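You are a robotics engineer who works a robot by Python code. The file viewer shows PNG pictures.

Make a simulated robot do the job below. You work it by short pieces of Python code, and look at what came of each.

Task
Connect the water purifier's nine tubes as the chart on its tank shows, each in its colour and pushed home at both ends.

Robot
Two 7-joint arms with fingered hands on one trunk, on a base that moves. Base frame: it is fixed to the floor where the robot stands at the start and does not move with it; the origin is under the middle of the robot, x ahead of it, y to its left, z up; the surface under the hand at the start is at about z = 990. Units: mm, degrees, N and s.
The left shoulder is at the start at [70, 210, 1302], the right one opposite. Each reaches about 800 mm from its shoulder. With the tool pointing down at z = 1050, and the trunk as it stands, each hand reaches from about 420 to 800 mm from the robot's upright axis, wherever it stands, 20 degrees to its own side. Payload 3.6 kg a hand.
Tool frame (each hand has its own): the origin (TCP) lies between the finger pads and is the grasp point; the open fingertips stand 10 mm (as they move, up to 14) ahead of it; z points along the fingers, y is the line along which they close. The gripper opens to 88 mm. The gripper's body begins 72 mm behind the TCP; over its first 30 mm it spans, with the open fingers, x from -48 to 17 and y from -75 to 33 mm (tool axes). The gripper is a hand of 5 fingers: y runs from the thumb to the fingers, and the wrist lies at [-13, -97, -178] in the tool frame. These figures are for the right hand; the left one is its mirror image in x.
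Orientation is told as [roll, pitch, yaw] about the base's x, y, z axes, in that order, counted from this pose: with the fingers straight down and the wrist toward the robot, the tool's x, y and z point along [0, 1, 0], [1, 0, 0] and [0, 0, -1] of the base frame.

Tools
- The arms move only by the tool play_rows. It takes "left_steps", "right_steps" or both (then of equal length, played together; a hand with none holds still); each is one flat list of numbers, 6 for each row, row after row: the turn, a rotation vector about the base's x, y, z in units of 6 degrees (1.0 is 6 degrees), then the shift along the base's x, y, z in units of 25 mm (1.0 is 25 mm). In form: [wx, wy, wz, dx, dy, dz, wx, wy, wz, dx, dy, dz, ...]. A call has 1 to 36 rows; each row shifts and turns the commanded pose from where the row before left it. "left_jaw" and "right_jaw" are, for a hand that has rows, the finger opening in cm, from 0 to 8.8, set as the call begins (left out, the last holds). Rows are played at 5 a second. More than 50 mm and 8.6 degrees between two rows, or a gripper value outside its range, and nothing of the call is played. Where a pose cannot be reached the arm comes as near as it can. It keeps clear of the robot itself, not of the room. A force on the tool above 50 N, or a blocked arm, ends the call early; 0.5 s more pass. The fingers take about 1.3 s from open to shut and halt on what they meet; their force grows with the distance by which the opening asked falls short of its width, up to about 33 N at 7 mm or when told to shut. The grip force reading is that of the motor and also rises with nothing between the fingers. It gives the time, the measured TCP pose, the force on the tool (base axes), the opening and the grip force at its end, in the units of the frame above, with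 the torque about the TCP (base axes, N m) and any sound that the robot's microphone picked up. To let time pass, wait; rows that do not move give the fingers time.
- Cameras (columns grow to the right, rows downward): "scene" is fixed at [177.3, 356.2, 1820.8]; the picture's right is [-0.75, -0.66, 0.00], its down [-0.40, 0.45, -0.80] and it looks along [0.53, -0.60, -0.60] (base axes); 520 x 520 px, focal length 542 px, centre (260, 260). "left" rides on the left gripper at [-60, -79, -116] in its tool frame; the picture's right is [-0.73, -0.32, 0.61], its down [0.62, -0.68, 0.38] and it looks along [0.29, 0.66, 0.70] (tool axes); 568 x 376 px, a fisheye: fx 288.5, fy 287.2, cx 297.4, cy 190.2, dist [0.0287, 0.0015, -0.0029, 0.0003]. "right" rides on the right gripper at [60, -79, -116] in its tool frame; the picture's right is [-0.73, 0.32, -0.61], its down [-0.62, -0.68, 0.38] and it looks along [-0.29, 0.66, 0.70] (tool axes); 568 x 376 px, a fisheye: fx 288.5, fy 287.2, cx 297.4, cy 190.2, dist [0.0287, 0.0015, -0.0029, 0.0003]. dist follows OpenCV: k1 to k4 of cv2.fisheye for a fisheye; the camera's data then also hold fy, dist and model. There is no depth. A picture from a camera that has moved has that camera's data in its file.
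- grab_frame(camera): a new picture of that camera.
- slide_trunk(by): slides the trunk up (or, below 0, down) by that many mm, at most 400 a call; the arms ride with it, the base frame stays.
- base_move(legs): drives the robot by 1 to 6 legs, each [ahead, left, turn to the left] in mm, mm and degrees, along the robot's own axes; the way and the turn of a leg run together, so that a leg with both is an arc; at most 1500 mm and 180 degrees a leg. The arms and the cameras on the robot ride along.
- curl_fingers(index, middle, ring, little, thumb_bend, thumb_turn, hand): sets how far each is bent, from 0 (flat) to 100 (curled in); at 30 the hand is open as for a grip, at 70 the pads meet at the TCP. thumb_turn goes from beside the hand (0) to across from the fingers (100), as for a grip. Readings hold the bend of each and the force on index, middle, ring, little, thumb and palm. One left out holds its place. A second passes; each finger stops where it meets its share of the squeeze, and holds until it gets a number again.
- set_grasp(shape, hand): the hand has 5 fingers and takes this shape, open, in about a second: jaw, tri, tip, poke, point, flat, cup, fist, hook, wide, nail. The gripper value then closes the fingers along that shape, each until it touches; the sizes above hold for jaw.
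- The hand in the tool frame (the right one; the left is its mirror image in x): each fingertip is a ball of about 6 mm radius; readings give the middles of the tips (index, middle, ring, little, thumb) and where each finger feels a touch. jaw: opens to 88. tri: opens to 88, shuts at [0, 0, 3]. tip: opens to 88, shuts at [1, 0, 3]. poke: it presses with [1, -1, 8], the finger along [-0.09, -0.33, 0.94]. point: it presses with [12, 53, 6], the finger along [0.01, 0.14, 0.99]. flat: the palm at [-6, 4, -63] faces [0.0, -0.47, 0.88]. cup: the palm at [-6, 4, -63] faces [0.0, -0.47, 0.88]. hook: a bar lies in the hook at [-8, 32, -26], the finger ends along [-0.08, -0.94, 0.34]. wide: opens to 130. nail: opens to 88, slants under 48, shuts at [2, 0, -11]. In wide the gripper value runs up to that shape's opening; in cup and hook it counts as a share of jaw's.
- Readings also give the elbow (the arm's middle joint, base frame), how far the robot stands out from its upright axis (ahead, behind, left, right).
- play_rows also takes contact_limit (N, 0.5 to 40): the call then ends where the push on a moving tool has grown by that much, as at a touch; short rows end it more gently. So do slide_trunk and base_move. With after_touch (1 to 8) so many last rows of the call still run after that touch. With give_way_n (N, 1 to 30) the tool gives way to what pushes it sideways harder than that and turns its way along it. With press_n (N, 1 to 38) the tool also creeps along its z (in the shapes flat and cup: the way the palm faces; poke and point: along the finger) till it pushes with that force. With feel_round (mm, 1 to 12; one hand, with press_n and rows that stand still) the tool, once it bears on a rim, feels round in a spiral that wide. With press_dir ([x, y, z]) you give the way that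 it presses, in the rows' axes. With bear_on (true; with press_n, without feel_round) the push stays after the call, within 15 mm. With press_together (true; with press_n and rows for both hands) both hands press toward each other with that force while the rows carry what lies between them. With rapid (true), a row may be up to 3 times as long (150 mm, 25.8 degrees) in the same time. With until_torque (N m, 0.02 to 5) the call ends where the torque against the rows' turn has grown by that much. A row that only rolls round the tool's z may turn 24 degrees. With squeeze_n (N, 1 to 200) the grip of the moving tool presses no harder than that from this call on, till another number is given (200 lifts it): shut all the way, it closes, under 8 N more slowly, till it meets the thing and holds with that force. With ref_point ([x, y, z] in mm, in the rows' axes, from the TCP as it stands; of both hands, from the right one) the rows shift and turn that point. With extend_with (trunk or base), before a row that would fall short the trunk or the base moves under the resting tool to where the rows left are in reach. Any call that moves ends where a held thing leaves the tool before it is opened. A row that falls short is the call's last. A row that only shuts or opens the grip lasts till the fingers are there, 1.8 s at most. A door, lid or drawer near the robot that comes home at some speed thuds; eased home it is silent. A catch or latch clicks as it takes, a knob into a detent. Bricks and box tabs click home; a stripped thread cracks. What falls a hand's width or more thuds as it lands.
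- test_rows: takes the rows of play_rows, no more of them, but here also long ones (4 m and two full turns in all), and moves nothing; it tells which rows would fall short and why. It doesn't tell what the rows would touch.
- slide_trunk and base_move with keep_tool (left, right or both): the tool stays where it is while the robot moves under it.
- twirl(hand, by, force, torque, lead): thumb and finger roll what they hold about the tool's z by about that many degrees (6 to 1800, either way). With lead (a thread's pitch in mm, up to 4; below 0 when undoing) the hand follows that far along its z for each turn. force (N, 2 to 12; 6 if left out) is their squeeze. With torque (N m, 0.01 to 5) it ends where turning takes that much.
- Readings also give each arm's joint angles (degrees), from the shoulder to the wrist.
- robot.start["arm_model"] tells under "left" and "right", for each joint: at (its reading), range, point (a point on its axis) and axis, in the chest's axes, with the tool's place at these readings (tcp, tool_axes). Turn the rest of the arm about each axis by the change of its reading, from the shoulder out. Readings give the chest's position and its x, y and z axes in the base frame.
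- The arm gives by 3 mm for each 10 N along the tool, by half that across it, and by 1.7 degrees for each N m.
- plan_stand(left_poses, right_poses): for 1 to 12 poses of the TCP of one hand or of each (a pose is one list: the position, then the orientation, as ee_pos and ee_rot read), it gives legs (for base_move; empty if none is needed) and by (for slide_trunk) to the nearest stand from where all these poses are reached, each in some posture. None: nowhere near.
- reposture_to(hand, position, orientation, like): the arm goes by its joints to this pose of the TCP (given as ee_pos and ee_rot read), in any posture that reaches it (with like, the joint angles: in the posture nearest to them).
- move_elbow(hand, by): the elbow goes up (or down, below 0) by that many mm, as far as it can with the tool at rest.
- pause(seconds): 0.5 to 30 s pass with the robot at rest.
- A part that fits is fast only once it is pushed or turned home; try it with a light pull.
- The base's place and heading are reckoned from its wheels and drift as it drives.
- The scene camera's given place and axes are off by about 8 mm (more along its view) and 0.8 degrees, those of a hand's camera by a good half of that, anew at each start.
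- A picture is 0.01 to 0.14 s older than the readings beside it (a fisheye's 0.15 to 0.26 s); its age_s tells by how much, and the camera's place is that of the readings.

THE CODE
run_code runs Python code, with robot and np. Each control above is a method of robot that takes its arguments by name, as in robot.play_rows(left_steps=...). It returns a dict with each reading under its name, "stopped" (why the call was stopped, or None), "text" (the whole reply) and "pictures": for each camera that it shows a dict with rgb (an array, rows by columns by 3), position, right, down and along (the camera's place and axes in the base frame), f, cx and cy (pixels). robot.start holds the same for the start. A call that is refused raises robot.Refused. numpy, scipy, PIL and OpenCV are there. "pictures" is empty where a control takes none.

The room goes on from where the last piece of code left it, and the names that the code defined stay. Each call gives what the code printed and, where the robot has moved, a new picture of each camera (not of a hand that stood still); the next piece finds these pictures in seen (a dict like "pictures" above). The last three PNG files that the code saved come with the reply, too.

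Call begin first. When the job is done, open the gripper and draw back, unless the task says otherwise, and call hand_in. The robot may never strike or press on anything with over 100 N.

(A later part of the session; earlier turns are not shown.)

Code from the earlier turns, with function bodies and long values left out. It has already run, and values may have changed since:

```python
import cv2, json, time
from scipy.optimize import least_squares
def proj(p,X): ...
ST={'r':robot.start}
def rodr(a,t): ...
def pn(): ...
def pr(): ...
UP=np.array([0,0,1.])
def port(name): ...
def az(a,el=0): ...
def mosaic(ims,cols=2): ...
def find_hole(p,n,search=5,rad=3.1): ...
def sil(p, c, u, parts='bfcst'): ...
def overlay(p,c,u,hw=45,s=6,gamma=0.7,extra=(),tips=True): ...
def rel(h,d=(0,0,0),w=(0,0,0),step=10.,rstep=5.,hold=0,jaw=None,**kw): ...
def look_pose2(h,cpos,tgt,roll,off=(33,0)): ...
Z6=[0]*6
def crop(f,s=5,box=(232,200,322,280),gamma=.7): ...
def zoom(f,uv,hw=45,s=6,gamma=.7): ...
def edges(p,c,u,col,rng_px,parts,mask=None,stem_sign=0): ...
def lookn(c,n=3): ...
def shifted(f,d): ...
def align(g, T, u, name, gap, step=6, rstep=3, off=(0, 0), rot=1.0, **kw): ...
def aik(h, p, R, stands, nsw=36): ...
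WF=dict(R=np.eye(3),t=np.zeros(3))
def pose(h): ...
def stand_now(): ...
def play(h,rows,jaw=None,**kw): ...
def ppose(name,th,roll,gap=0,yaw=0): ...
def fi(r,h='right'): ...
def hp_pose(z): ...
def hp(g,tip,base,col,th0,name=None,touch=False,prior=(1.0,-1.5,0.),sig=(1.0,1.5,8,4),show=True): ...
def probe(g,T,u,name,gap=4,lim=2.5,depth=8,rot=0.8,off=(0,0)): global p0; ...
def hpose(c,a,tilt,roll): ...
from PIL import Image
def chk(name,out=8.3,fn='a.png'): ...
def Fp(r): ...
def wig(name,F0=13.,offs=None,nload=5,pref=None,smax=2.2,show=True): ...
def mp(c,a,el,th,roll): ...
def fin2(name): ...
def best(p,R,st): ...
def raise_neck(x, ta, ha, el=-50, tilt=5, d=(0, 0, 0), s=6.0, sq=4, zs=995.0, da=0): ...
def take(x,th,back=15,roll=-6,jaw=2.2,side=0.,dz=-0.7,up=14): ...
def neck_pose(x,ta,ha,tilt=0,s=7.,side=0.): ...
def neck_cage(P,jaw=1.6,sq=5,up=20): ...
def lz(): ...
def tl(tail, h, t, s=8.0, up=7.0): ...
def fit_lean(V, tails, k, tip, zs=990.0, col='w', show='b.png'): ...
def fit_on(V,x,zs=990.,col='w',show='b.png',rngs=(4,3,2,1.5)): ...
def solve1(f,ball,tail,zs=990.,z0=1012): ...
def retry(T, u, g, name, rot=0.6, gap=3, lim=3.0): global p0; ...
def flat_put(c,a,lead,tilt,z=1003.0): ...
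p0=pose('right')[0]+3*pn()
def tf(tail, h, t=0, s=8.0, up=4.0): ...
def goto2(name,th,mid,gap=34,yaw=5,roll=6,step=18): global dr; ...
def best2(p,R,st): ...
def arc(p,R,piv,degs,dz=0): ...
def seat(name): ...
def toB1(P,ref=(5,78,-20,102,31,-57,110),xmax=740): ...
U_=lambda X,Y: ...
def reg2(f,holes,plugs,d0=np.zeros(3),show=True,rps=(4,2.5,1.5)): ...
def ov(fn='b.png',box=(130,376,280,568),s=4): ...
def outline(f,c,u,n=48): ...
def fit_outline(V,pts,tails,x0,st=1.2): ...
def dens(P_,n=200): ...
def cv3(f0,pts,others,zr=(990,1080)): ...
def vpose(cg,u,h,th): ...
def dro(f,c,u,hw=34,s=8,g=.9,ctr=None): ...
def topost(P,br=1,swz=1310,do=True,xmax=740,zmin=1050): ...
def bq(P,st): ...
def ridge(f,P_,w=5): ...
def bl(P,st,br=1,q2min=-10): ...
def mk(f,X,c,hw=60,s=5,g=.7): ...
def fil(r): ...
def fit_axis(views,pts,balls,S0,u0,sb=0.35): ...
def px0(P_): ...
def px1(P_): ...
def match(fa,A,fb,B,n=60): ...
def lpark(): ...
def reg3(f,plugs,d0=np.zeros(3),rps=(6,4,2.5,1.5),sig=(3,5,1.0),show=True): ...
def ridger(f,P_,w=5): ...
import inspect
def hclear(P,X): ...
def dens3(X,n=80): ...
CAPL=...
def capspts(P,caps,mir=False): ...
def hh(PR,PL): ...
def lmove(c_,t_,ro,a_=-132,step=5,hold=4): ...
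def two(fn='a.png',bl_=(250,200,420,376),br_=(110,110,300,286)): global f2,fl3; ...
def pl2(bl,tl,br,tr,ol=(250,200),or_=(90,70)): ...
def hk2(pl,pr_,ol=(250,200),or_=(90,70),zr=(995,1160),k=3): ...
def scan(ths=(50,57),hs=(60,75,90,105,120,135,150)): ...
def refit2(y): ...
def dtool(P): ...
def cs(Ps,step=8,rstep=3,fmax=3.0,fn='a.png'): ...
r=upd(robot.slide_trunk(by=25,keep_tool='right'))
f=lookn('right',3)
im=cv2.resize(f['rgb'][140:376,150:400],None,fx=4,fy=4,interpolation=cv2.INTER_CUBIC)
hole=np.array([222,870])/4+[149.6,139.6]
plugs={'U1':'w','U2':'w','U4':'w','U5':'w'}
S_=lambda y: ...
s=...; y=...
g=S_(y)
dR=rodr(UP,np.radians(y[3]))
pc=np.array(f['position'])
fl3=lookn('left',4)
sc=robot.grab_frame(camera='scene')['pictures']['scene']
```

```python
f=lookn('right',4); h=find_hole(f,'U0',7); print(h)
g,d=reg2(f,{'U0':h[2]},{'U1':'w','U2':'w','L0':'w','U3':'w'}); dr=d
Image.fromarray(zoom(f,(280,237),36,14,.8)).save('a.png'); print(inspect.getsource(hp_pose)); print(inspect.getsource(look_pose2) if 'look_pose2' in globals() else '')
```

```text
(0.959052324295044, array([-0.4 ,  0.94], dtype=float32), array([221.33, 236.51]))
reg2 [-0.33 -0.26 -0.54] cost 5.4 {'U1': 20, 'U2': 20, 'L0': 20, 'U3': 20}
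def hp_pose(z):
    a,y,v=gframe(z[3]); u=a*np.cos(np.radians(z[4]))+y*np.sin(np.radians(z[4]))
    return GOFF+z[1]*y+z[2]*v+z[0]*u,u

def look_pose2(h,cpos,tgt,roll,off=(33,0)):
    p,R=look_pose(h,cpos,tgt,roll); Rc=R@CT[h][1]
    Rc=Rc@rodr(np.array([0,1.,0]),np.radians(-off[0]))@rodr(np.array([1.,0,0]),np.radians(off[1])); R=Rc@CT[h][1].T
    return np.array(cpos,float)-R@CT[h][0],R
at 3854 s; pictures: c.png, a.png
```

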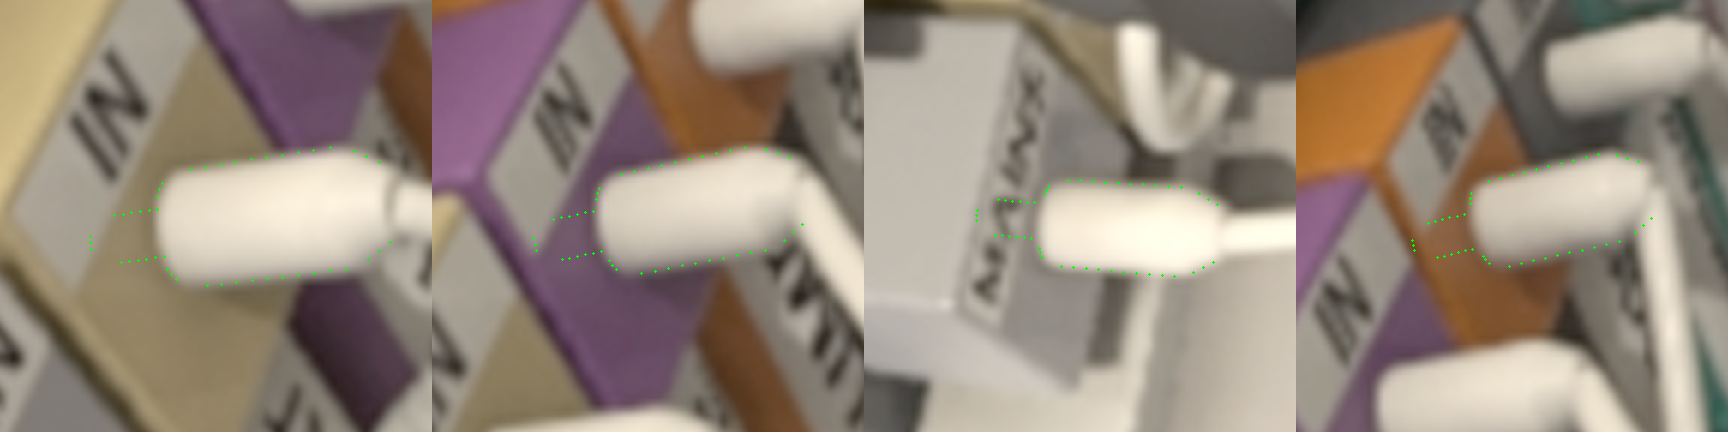

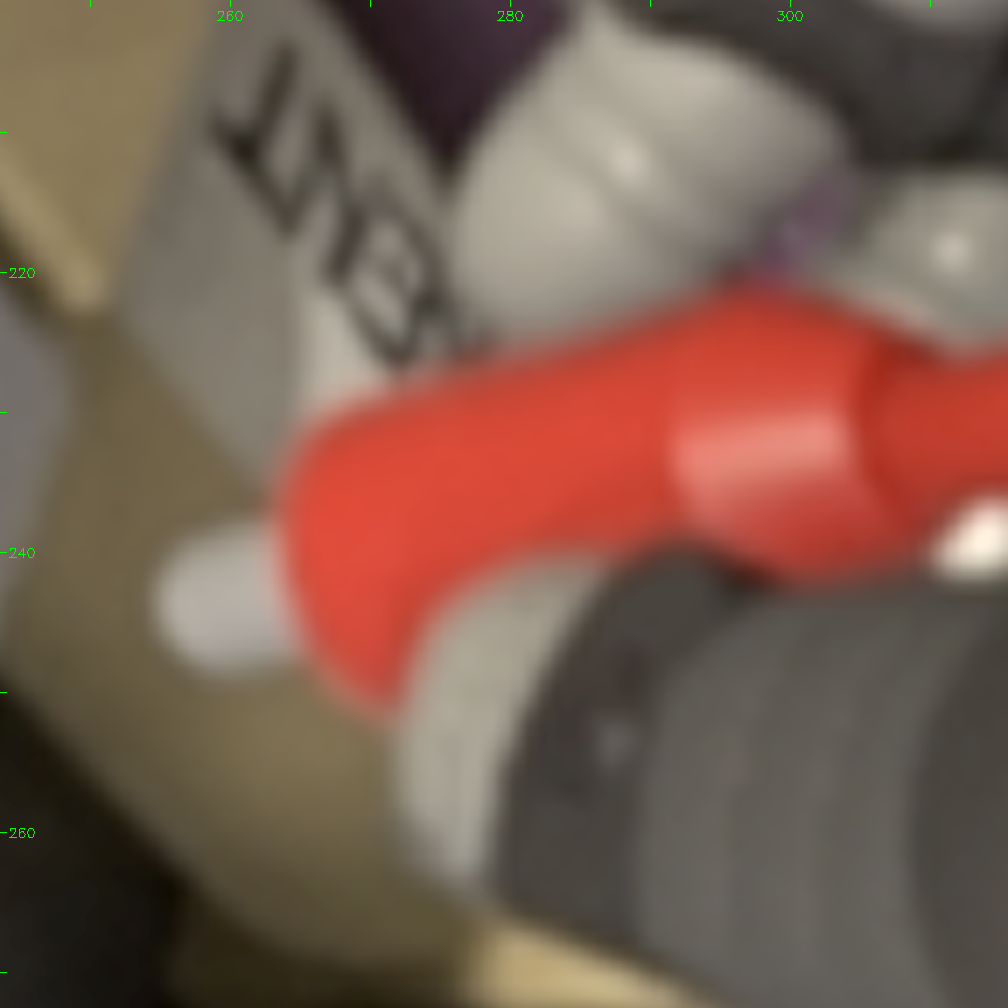

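```python
T,u=hp(g,np.array([254.5,244.3]),np.array([263.7,241.2]),'r',64,'U0',prior=(0.8,0,-6),sig=(0.9,1.0,9,7))
tgt=port('U0')-25*pn(); b=stand_now(); res_=[]
for dist in (190,220):
 for a_ in (95,110,125):
  for e_ in (-5,5):
   for roll in range(0,360,20):
    cp=tgt+dist*az(a_,e_); P=look_pose2('left',cp,tgt,roll,off=(30,5))
    m,q=bl(P,b,br=1); m0,q0=bl(P,b,br=0)
    A,ra=capspts(P,CAPL,True); dn=((A-port('U0'))@pn()+ra).max(); zl=(A[:,2]-ra).min()
    if max(m,m0)>12: res_.append((max(m,m0),dist,a_,e_,roll,hh(pose('right'),P)[0],round(dn),round(zl),q if m>m0 else q0))
for x_ in sorted(res_,reverse=True)[:25]: print(x_)
```

```text
front,ey,ev,th,yaw [14.8  0.6 -0.4 75.  -4.3] cost 2.7 nE 8 apex [254.4 244. ] base [263.8 242.1]
tip rel port (n,r,up): [-20.86  -0.1   -8.14] axis az/el err [  0.8 -14.4]
at 3854 s; pictures: b.png
```

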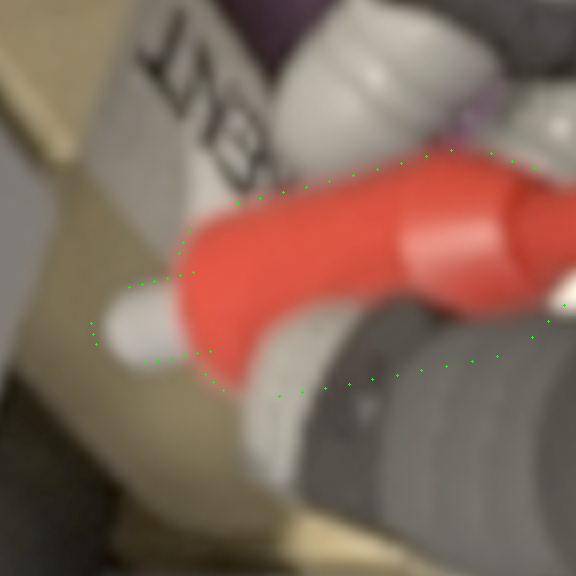

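```python
res_=[]
for dist in (200,250):
 for a_ in (100,120,140):
  for e_ in (0,15,30):
   for roll in range(0,360,30):
    for off in ((30,5),(5,-25),(5,25)):
     cp=tgt+dist*az(a_,e_); P=look_pose2('left',cp,tgt,roll,off=off)
     q,M,el=aik('left',*P,[b],24); M=M[0].copy(); M[el[0][:,2]<1130]=-50; j=np.unravel_index(M.argmax(),M.shape)
     if M[j]>10:
        A,ra=capspts(P,CAPL,True); dn=((A-port('U0'))@pn()+ra).max(); zl=(A[:,2]-ra).min()
        res_.append((round(M[j]),dist,a_,e_,roll,off,hh(pose('right'),P)[0],round(dn),round(zl),q[0][j].round().astype(int).tolist()))
for x_ in sorted(res_,key=lambda x:(x[3],-x[0]))[:40]: print(x_)
print(ST['r']['left_joint angles'])
```

```text
[90.2, 60.3, -60.8, 117.2, 128.2, -47.1, -7.3]
at 3854 s; pictures: none, as the robot has not moved
```

```python
res_=[]
for dist in (270,300,340):
 for a_ in (115,130):
  for e_ in (5,20):
   for roll in range(0,360,30):
    for off in ((30,5),(10,-25),(10,25)):
     cp=tgt+dist*az(a_,e_); P=look_pose2('left',cp,tgt,roll,off=off)
     q,M,el=aik('left',*P,[b],24); M=M[0].copy(); M[el[0][:,2]<1130]=-50; j=np.unravel_index(M.argmax(),M.shape)
     if M[j]>5:
        A,ra=capspts(P,CAPL,True); dn=((A-port('U0'))@pn()+ra).max(); zl=(A[:,2]-ra).min()
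        res_.append((round(M[j]),dist,a_,e_,roll,off,hh(pose('right'),P)[0],round(dn),round(zl),q[0][j].round().astype(int).tolist()))
for x_ in sorted(res_,key=lambda x:(x[1],x[3],-x[0]))[:40]: print(x_)
print(len(res_),b)
```

```text
(8, 270, 130, 5, 60, (30, 5), 58, -32, 1179, [66, -15, -85, 51, 103, 22, -62])
(7, 270, 115, 5, 150, (30, 5), 7, -52, 1187, [76, -16, -96, 52, -3, 12, -31])
(7, 270, 115, 5, 180, (30, 5), 22, -51, 1170, [67, -16, -88, 55, -84, 12, 8])
(7, 270, 130, 5, 30, (30, 5), 95, 0, 1174, [63, -16, -86, 45, 106, 28, -36])
(6, 270, 115, 5, 120, (30, 5), 28, -51, 1182, [76, -17, -92, 44, 14, 20, -19])
(6, 270, 115, 5, 210, (30, 5), 46, -54, 1127, [64, -17, -91, 52, -122, 12, 15])
(6, 270, 130, 5, 90, (30, 5), 16, -59, 1179, [69, -17, -86, 54, 111, 15, -97])
(7, 270, 115, 20, 270, (30, 5), 93, -35, 1127, [66, -16, -86, 52, -142, 30, -26])
(7, 270, 115, 20, 300, (30, 5), 112, 9, 1140, [71, -16, -95, 44, -151, 18, -38])
(7, 270, 130, 20, 0, (30, 5), 71, 15, 1209, [68, -16, -84, 52, -13, -30, 116])
(7, 270, 130, 20, 330, (30, 5), 72, -5, 1179, [66, -16, -88, 54, -6, -39, 141])
(6, 270, 115, 20, 240, (30, 5), 57, -55, 1140, [69, -17, -87, 55, -129, 34, -5])
(6, 270, 130, 20, 30, (30, 5), 71, 11, 1244, [78, -17, -93, 48, -16, -22, 104])
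(5, 270, 130, 20, 330, (10, -25), 71, -63, 1139, [67, -18, -85, 47, -108, 24, -105])
(15, 300, 115, 5, 120, (30, 5), 50, -57, 1184, [76, -8, -93, 59, 22, 14, -27])
(15, 300, 130, 5, 30, (30, 5), 112, -14, 1176, [63, -8, -88, 61, 118, 31, -49])
(15, 300, 130, 5, 60, (30, 5), 72, -45, 1182, [66, -8, -87, 65, 118, 25, -77])
(14, 300, 115, 5, 90, (30, 5), 69, -23, 1181, [75, -9, -91, 50, 32, 22, -9])
(14, 300, 115, 5, 150, (30, 5), 27, -58, 1189, [69, -9, -85, 65, -62, 11, 16])
(14, 300, 115, 5, 180, (30, 5), 39, -58, 1172, [67, -9, -88, 67, -109, 12, 34])
(13, 300, 115, 5, 210, (30, 5), 61, -60, 1129, [64, -10, -91, 65, -141, 15, 35])
(13, 300, 115, 5, 240, (30, 5), 92, -64, 1093, [60, -10, -92, 60, 15, -15, -153])
(13, 300, 130, 5, 0, (30, 5), 113, -3, 1142, [60, -10, -90, 57, 125, 37, -25])
(13, 300, 130, 5, 30, (10, -25), 113, -11, 1124, [65, -10, -86, 59, 20, -28, 65])
(13, 300, 130, 5, 90, (30, 5), 39, -73, 1181, [69, -10, -87, 68, 129, 19, -115])
(12, 300, 115, 5, 90, (10, -25), 116, 35, 1190, [77, -11, -91, 52, 8, -18, 26])
(12, 300, 115, 5, 120, (10, -25), 86, 16, 1185, [77, -11, -95, 60, -20, -27, 26])
(12, 300, 115, 5, 150, (10, -25), 52, -21, 1183, [68, -11, -87, 64, -42, -28, 4])
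(12, 300, 130, 5, 0, (10, -25), 113, -33, 1105, [62, -11, -87, 54, -147, 15, -102])
(12, 300, 130, 5, 60, (10, -25), 113, -11, 1163, [69, -11, -86, 63, 8, -39, 49])
(11, 300, 115, 5, 60, (30, 5), 105, 7, 1182, [71, -12, -89, 39, 38, 26, 12])
(11, 300, 115, 5, 180, (10, -25), 35, -65, 1183, [65, -12, -91, 64, -67, -28, -2])
(11, 300, 115, 5, 270, (30, 5), 124, -39, 1076, [58, -12, -90, 51, -14, -13, -157])
(10, 300, 115, 5, 210, (10, -25), 34, -62, 1154, [61, -13, -93, 59, -99, -26, -3])
(10, 300, 130, 5, 120, (30, 5), -2, -106, 1184, [70, -13, -89, 69, -26, -17, 13])
(10, 300, 130, 5, 330, (30, 5), 113, -17, 1117, [58, -13, -94, 54, 136, 40, -4])
(10, 300, 130, 5, 330, (10, -25), 111, -70, 1094, [58, -13, -90, 49, -121, 2, -100])
(9, 300, 115, 5, 60, (10, -25), 145, 44, 1163, [74, -14, -88, 40, 69, -12, -11])
(9, 300, 115, 5, 240, (10, -25), 31, -59, 1120, [58, -14, -92, 49, -137, -27, 3])
(9, 300, 115, 5, 300, (30, 5), 143, 5, 1091, [57, -14, -86, 41, 115, 11, 41])
211 [ 170.64  426.13   -0.15 1405.3 ]
at 3854 s; pictures: none, as the robot has not moved
```

```python
r=align(g,T,u,'U0',9,step=4,rstep=2.5,rot=0.8); fi(r); print(r['right_joint angles'])
f=lookn('right',4); h=find_hole(f,'U0',7); print(h)
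g,d=reg2(f,{'U0':h[2]},{'U1':'w','U2':'w','L0':'w','U3':'w'},d0=dr); dr=d
Image.fromarray(zoom(f,(270,237),36,14,.8)).save('a.png')
```

```text
t 3856.2 open 9.4 ff [3.3, 3.4, 5.2] tips [[7.0, 10.4, 2.9], [-7.2, 9.4, 3.4], [0.4, -10.5, 1.7]] F [0.05, -0.32, 0.05] touch [[5.2, 6.2, 3.8], [-4.9, 6.9, 2.5], [0.4, -5.9, 1.8]] 
[14.9, 43.2, -7.1, 96.7, -4.6, -50.3, 135.7]
(0.9724478125572205, array([-0.08,  1.41], dtype=float32), array([244.66, 244.53]))
reg2 [-0.52  0.11 -1.03] cost 4.5 {'U1': 20, 'U2': 20, 'L0': 20, 'U3': 20}
at 3856 s; pictures: scene, right, c.png, a.png
```

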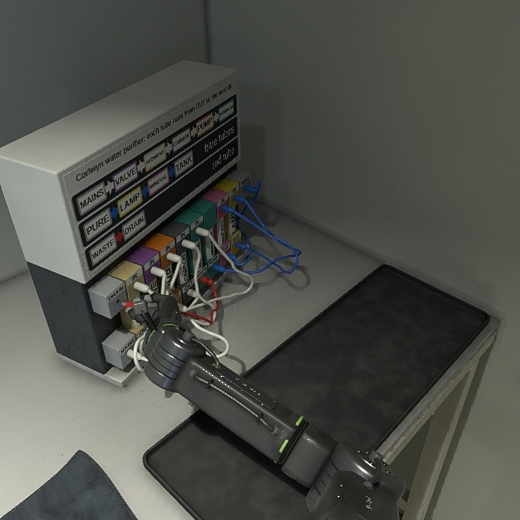

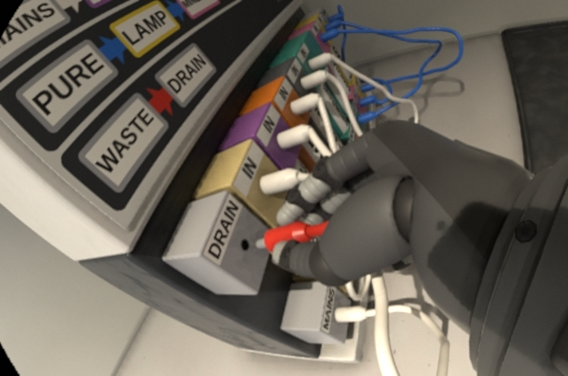

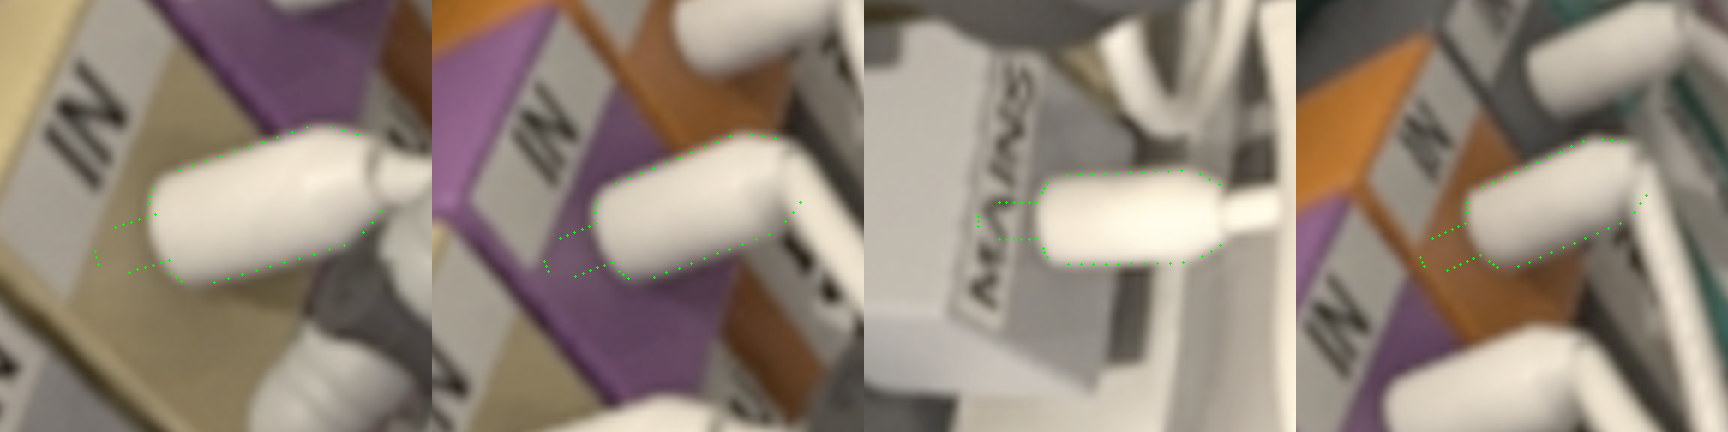

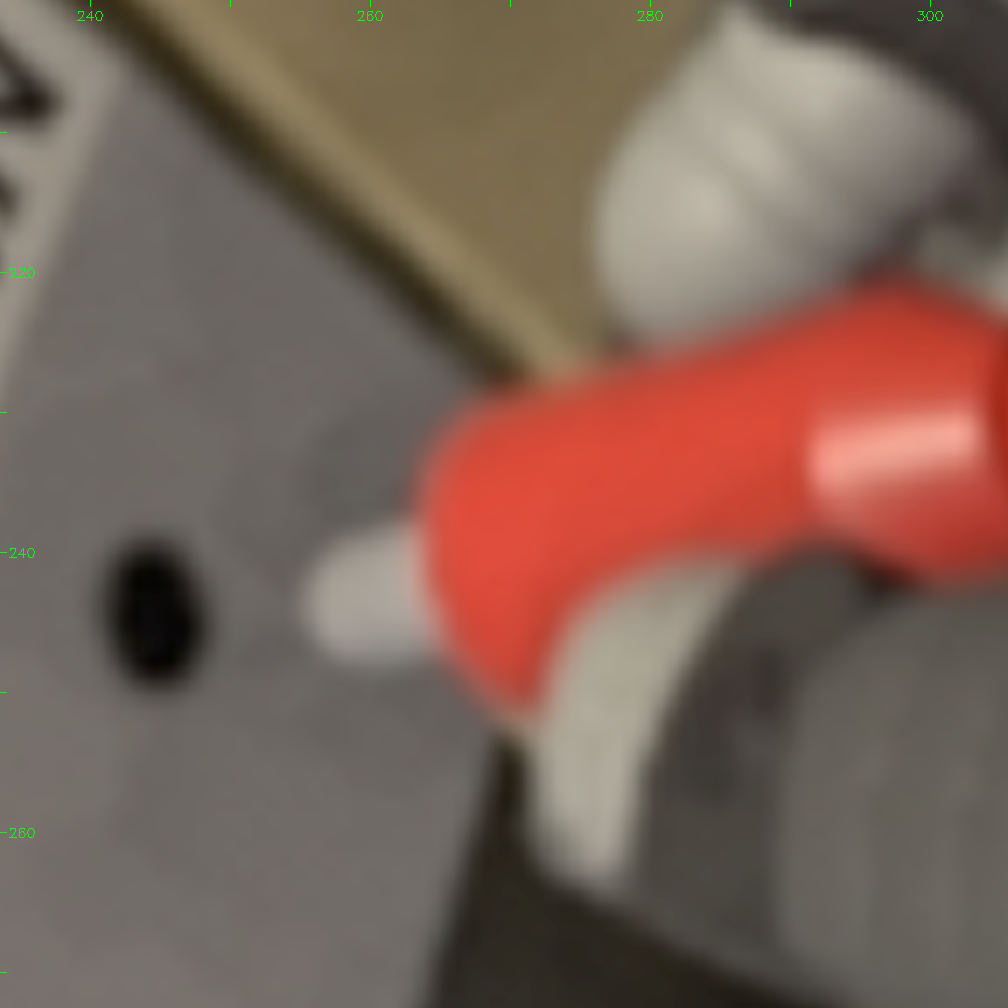

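```python
T,u=hp(g,np.array([255.1,243.9]),np.array([263.7,241.6]),'r',70,'U0',prior=(0.8,0,-4),sig=(0.9,1.0,8,6))
g=probe(g,T,u,'U0',rot=0.5,gap=4,lim=3.0)
```

```text
front,ey,ev,th,yaw [15.   0.4 -0.6 75.7 -2.5] cost 1.6 nE 8 apex [255.  243.7] base [263.8 242. ]
tip rel port (n,r,up): [-9.04  0.2  -0.98] axis az/el err [-1.2 -3.6]
adv 3.5 F(n,r,z) [-1.6 -1.4  1.3] ff [3.5, 3.3, 0.1, 0.0, 5.8, 0.0] stop 
t 3860.2 open 9.2 ff [3.5, 3.3, 5.8] tips [[7.5, 9.8, 2.7], [-7.2, 9.4, 3.4], [0.4, -10.5, 1.7]] F [-1.8, 1.1, 1.3] touch [[5.4, 6.0, 2.6], [-5.3, 5.8, 1.6], [-0.2, -5.9, 2.2]] stopped in row 11 (right 
register: too few 0
hole px [261.  243.8]
at 3860 s; pictures: scene, right, b.png, a.png
```

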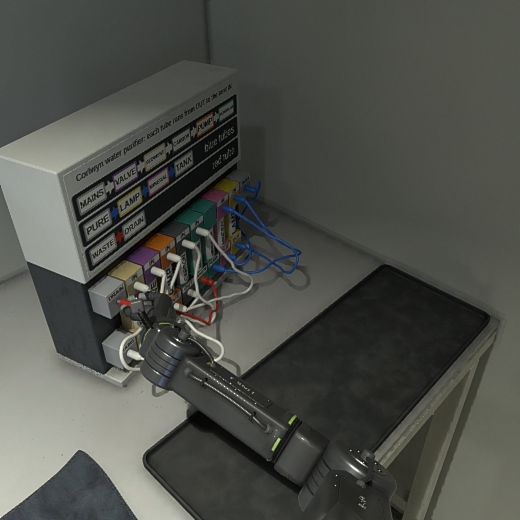

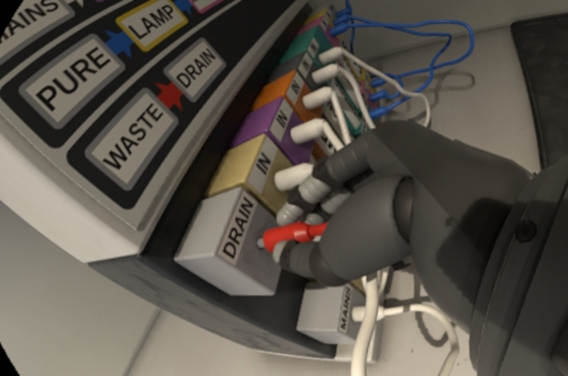

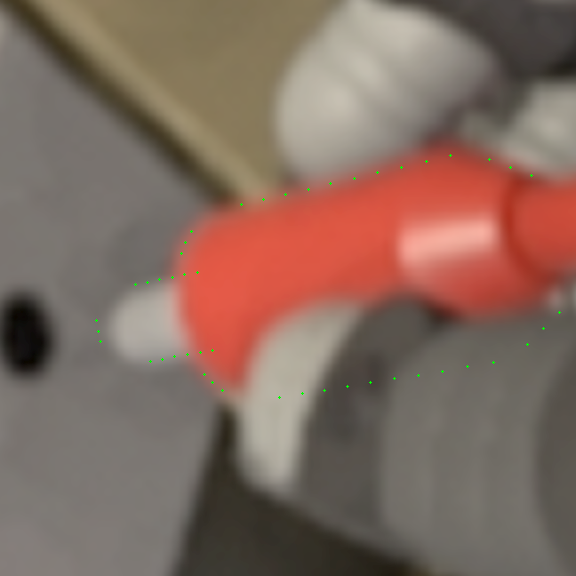

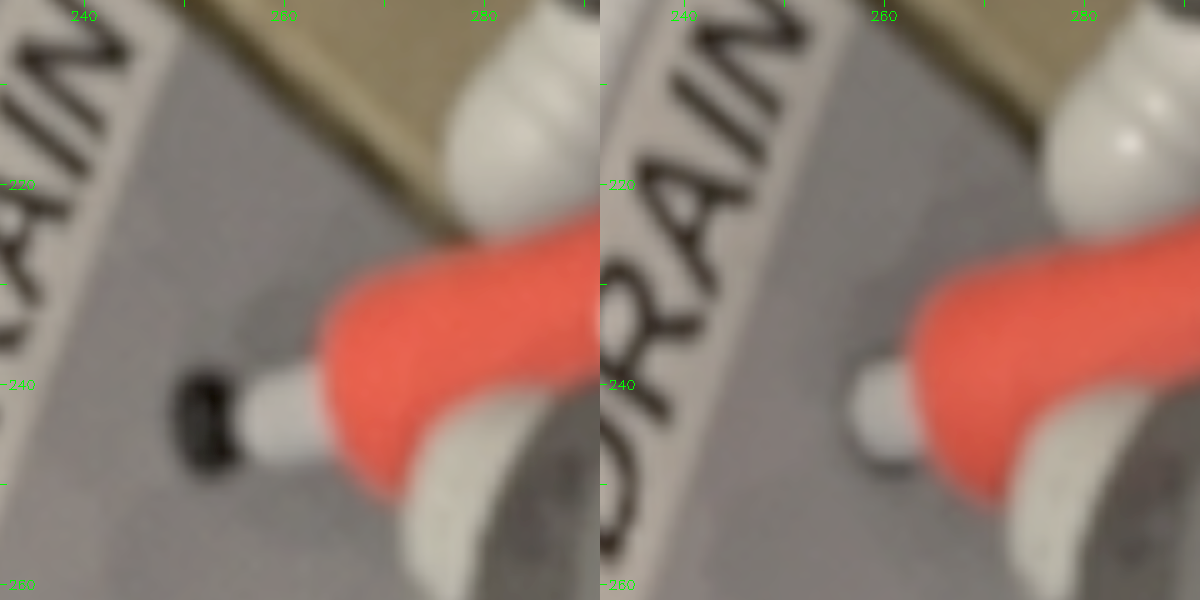

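```python
r=rel('right',pn()*1.3-0.6*pr()+0.4*UP,step=1.0,hold=3); print(Fp(r),'adv',round((pose('right')[0]-p0)@pn(),1)); fi(r)
g=chk('U0',out=8.3)
```

```text
[-2.4  0.2  0. ] adv 4.6
t 3861.3 open 9.2 ff [3.5, 3.2, 5.6] tips [[7.5, 9.8, 2.7], [-7.2, 9.4, 3.4], [0.4, -10.5, 1.7]] F [-2.29, -0.66, 0.01] touch [[5.2, 6.3, 3.6], [-4.8, 6.7, 1.9], [0.0, -5.8, 1.7]]
at 3861 s; pictures: scene, a.png
```

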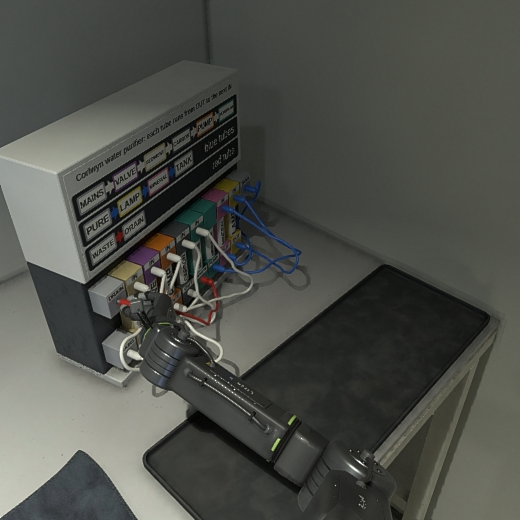

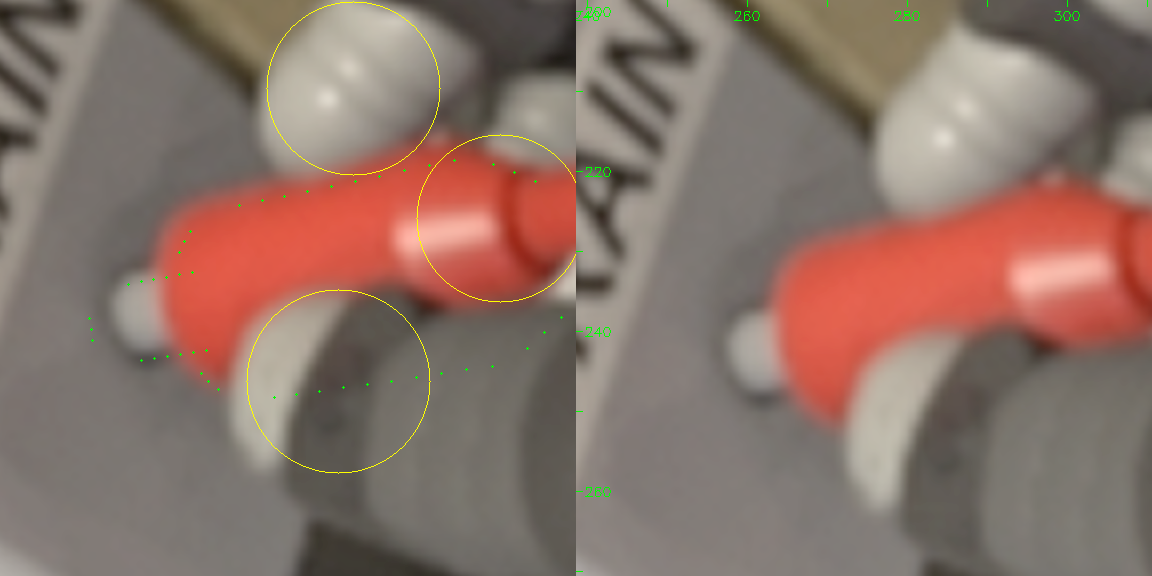

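```python
r=play('right',[Z6]*4,jaw=0.0,squeeze_n=12.5); fi(r)
ok=wig('U0',F0=11,offs=[],nload=3,smax=2.4); fi(ST['r'])
g=chk('U0',out=3,fn='b.png')
```

```text
t 3862.3 open 6.9 ff [5.4, 5.3, 11.2] tips [[7.9, 9.0, 3.1], [-8.2, 8.7, 2.8], [-0.5, -8.9, 2.1]] F [-3.11, -0.64, 0.23] touch [[6.1, 5.2, 4.2], [-4.8, 7.5, 1.7], [-0.1, -4.7, 2.2]] 
(0, 0) n,a,b [ 2.   0.  -0.3] F [-4.5 -0.5  0.7] ff [5.5, 5.5, 11.4] op 6.8
(0, 0) n,a,b [ 3.6  0.1 -0.1] F [-6.8 -1.5  0.3] ff [5.0, 6.4, 12.5] op 6.8
(0, 0) n,a,b [5.  0.6 0.2] F [-9.5 -2.1  0.8] ff [5.5, 7.5, 13.2] op 6.8
NO SNAP U0 t 3865.2
t 3865.2 open 6.8 ff [5.5, 7.5, 13.2] tips [[7.2, 7.8, 2.0], [-8.2, 8.7, 2.8], [-1.6, -8.8, 1.7]] F [-9.75, 0.36, 0.84] touch [[5.1, 6.0, 3.3], [-4.7, 7.2, 2.0], [-0.4, -4.7, 2.2]]
at 3865 s; pictures: scene, right, a.png, b.png
```

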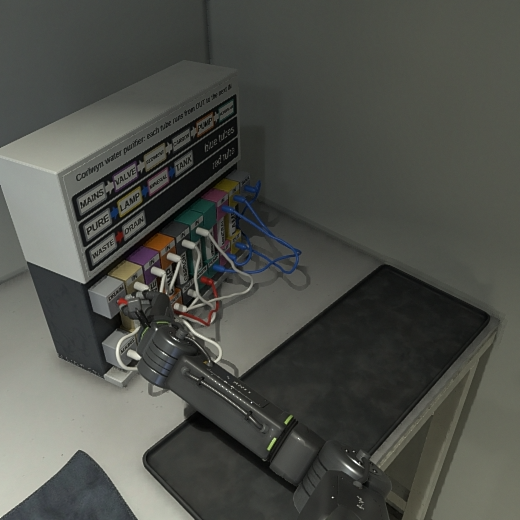

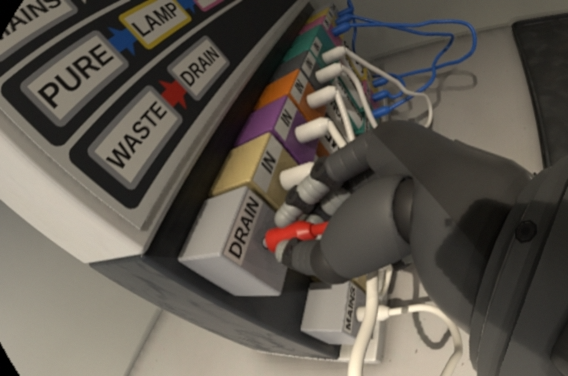

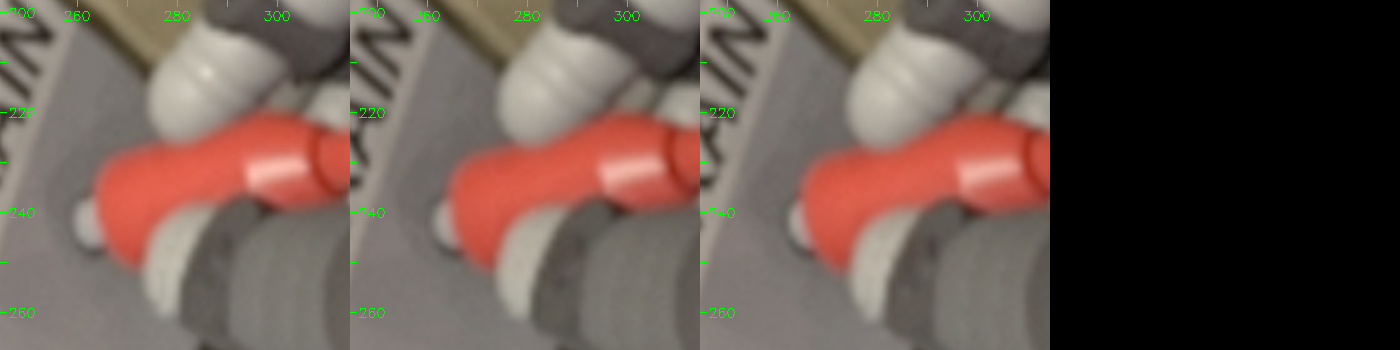

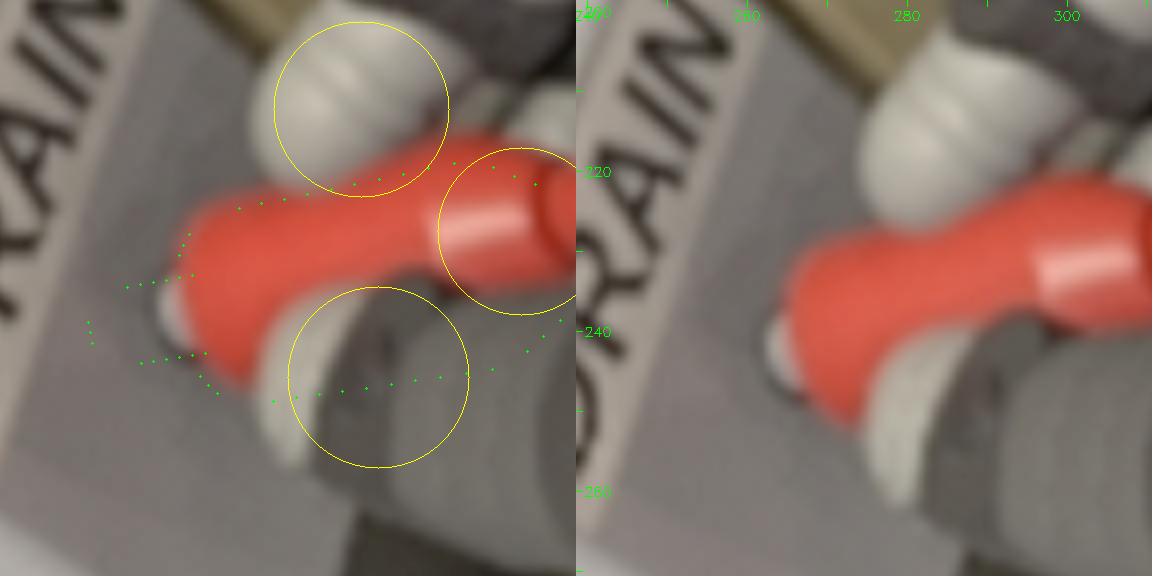

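```python
ok=wig('U0',F0=15.5,offs=[(1,0),(-1,0)],nload=4,smax=1.8,pref=ST['pref']-1.0*pr()); fi(ST['r'])
g=chk('U0',out=0,fn='b.png')
```

```text
(0, 0) n,a,b [6.1 0.6 0.1] F [-10.9  -1.3   0.4] ff [5.6, 7.7, 12.9] op 6.8
(0, 0) n,a,b [ 7.3  0.2 -0. ] F [-11.8  -1.    0.3] ff [5.6, 8.2, 12.4] op 6.8
(0, 0) n,a,b [8.4 0.3 0. ] F [-13.3  -1.2  -0.3] ff [5.7, 8.8, 12.8] op 6.9
(0, 0) n,a,b [ 9.  0. -0.] F [-14.3  -1.5  -1.2] ff [5.6, 9.2, 12.3] op 6.9
HEARD snap
(1, 0) n,a,b [9.5 0.9 0. ] F [-10.2  -0.9  -0.6] ff [5.9, 8.4, 12.1] op 6.9
SEATED U0 t 3869.4
t 3869.4 open 6.9 ff [5.9, 8.4, 12.1] tips [[8.2, 6.9, 3.9], [-8.2, 10.4, 3.3], [-1.5, -8.9, 1.8]] F [-10.21, -0.98, -0.57] touch [[5.1, 5.6, 2.7], [-6.3, 7.3, 2.2], [-2.8, -4.3, 2.4]]
at 3869 s; pictures: scene, right, a.png, b.png
```

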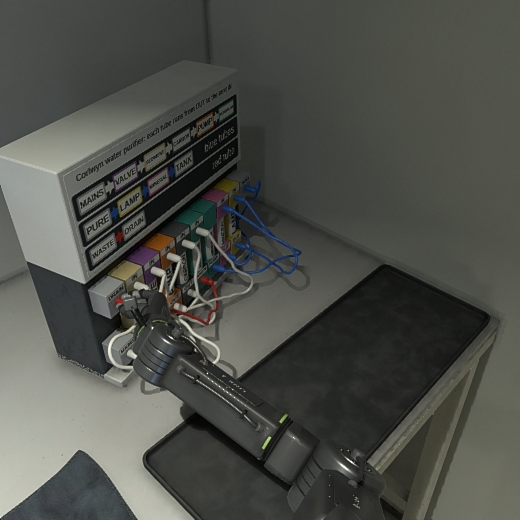

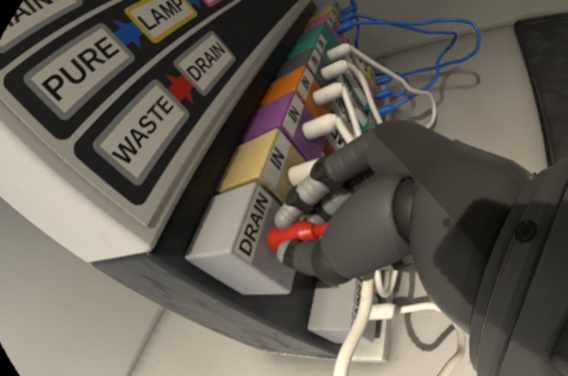

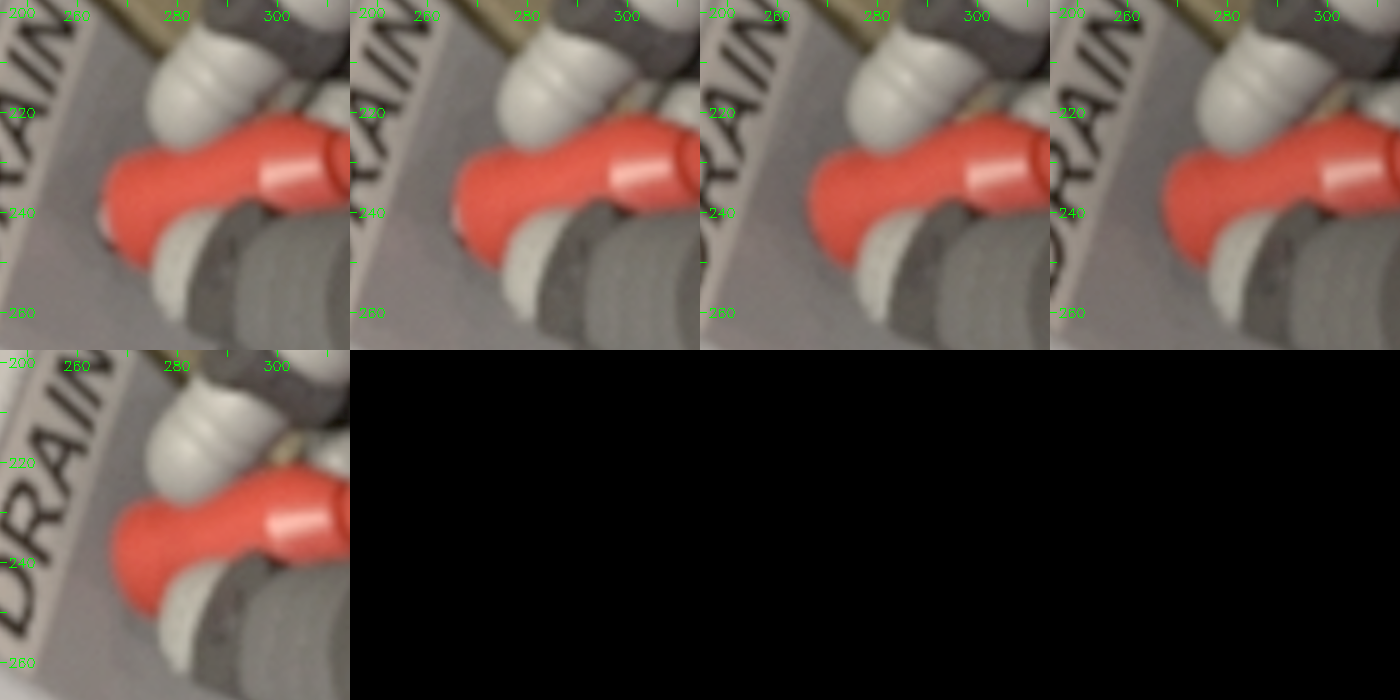

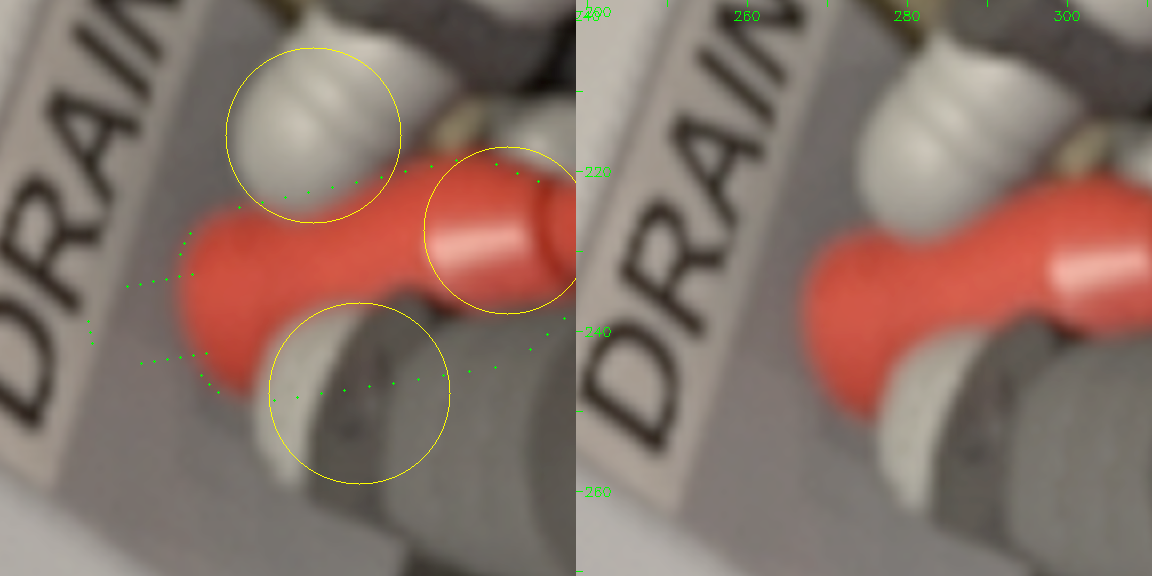

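```python
for i in range(2):
    r=rel('right',pn()*1.3,step=2,hold=3); F=Fp(r); print('final',F,r['right_finger forces'])
    if -F[0]>13: break
for i in range(8):
    r=rel('right',-pn()*(3 if F[0]<-6 else 1.5),step=2,hold=3); F=Fp(r); print('back',F,r['right_finger forces'][4])
    if F[0]>3.0: break
g=chk('U0',out=0,fn='a.png')
r=rel('right',pn()*min(max(F[0],0)*0.55,3),step=2,hold=3); print(Fp(r))
r=play('right',[Z6]*4,jaw=2.8,squeeze_n=200); fi(r)
r=rel('right',-pn()*10+UP*25,step=6,hold=1); fi(r); g=chk('U0',out=0,fn='b.png')
```

```text
final [-10.9  -1.2  -0.3] [6.2, 8.4, 0.1, 0.1, 12.2, 0.0]
final [-12.9  -1.5  -0.8] [6.1, 8.7, 0.1, 0.0, 13.0, 0.1]
back [-8.6 -0.4 -0.2] 11.7
back [-3.8  0.2  0.9] 10.9
back [-1.1 -0.1  1.9] 11.5
back [ 1.6 -0.1  1. ] 10.4
back [4.4 0.9 0.7] 10.4
[ 1.7 -0.1  1.5]
t 3879.3 open 29.8 ff [0.1, 0.0, 0.1] tips [[7.2, 20.0, 2.6], [-6.5, 20.0, 3.3], [0.3, -20.6, 1.9]] F [-0.01, 0.54, 0.6] touch [] 
t 3880.7 open 29.8 ff [0.0, 0.1, 0.1] tips [[7.2, 20.0, 2.6], [-6.5, 20.0, 3.3], [0.3, -20.6, 1.9]] F [0.7, 0.5, -0.5] touch []
at 3881 s; pictures: scene, right, a.png, b.png
```

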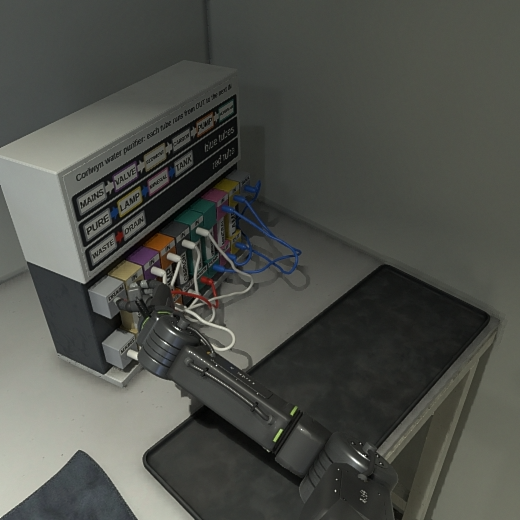

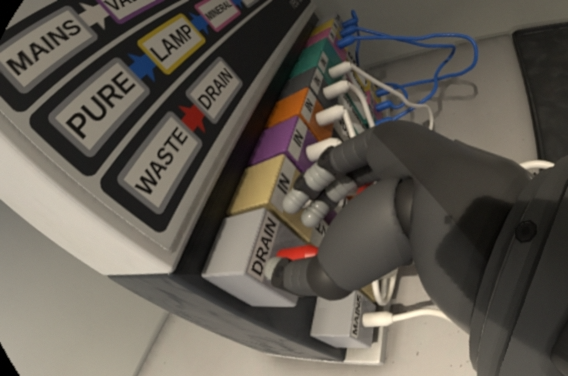

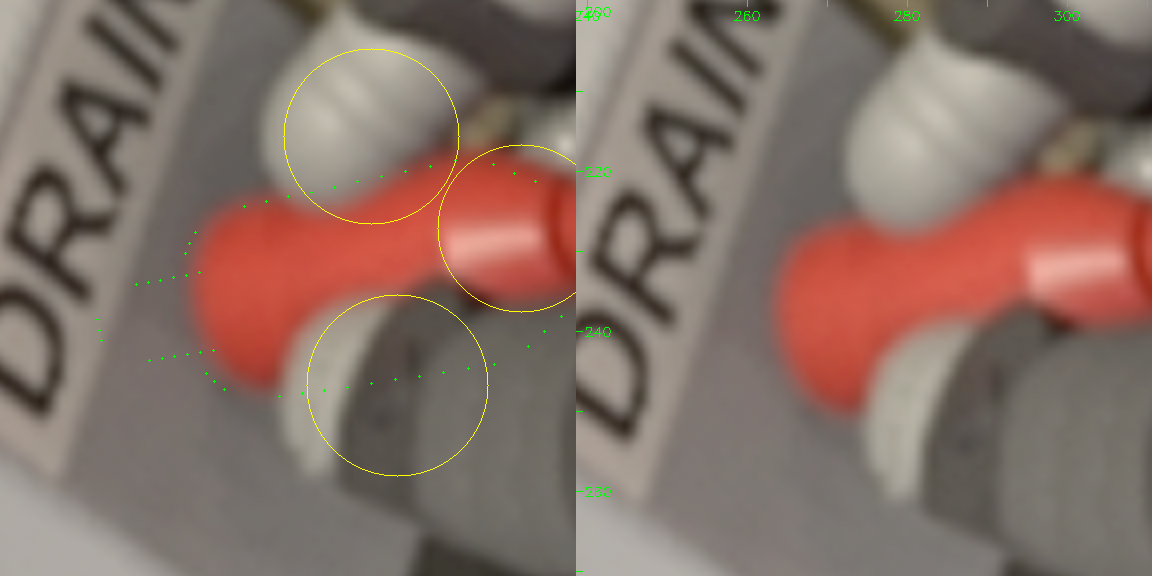

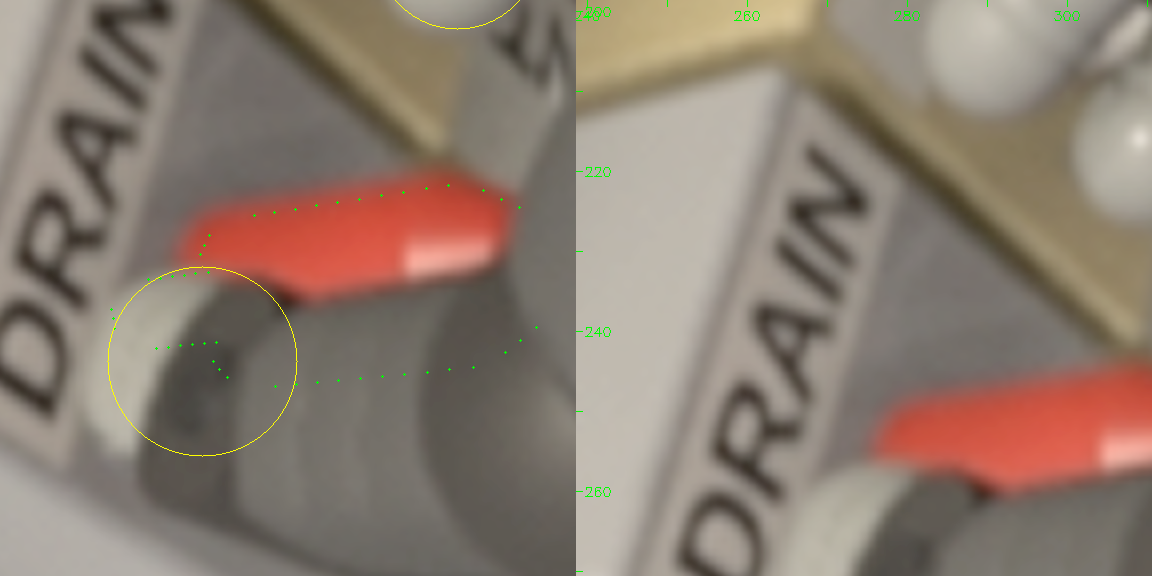

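```python
r=rel('right',-pn()*12+UP*45,step=7,hold=2); fi(r)
r=rel('right',-pn()*50+UP*30,step=10,hold=3); fi(r)
fl3=lookn('left',4); Image.fromarray(crop(fl3,6,(290,110,450,290),.8)).save('b.png')
sc=robot.grab_frame(camera='scene')['pictures']['scene']; Image.fromarray(crop(sc,5,(70,170,320,420),.8)).save('c.png')
```

```text
t 3883.2 open 29.8 ff [0.1, 0.1, 0.0] tips [[7.2, 20.0, 2.6], [-6.5, 20.0, 3.3], [0.3, -20.6, 1.9]] F [0.15, 0.28, 0.28] touch [] 
t 3885.1 open 29.8 ff [0.0, 0.0, 0.0] tips [[7.2, 20.0, 2.6], [-6.5, 20.0, 3.3], [0.3, -20.6, 1.9]] F [-0.36, 0.08, -0.12] touch []
at 3885 s; pictures: scene, right, b.png, c.png
```

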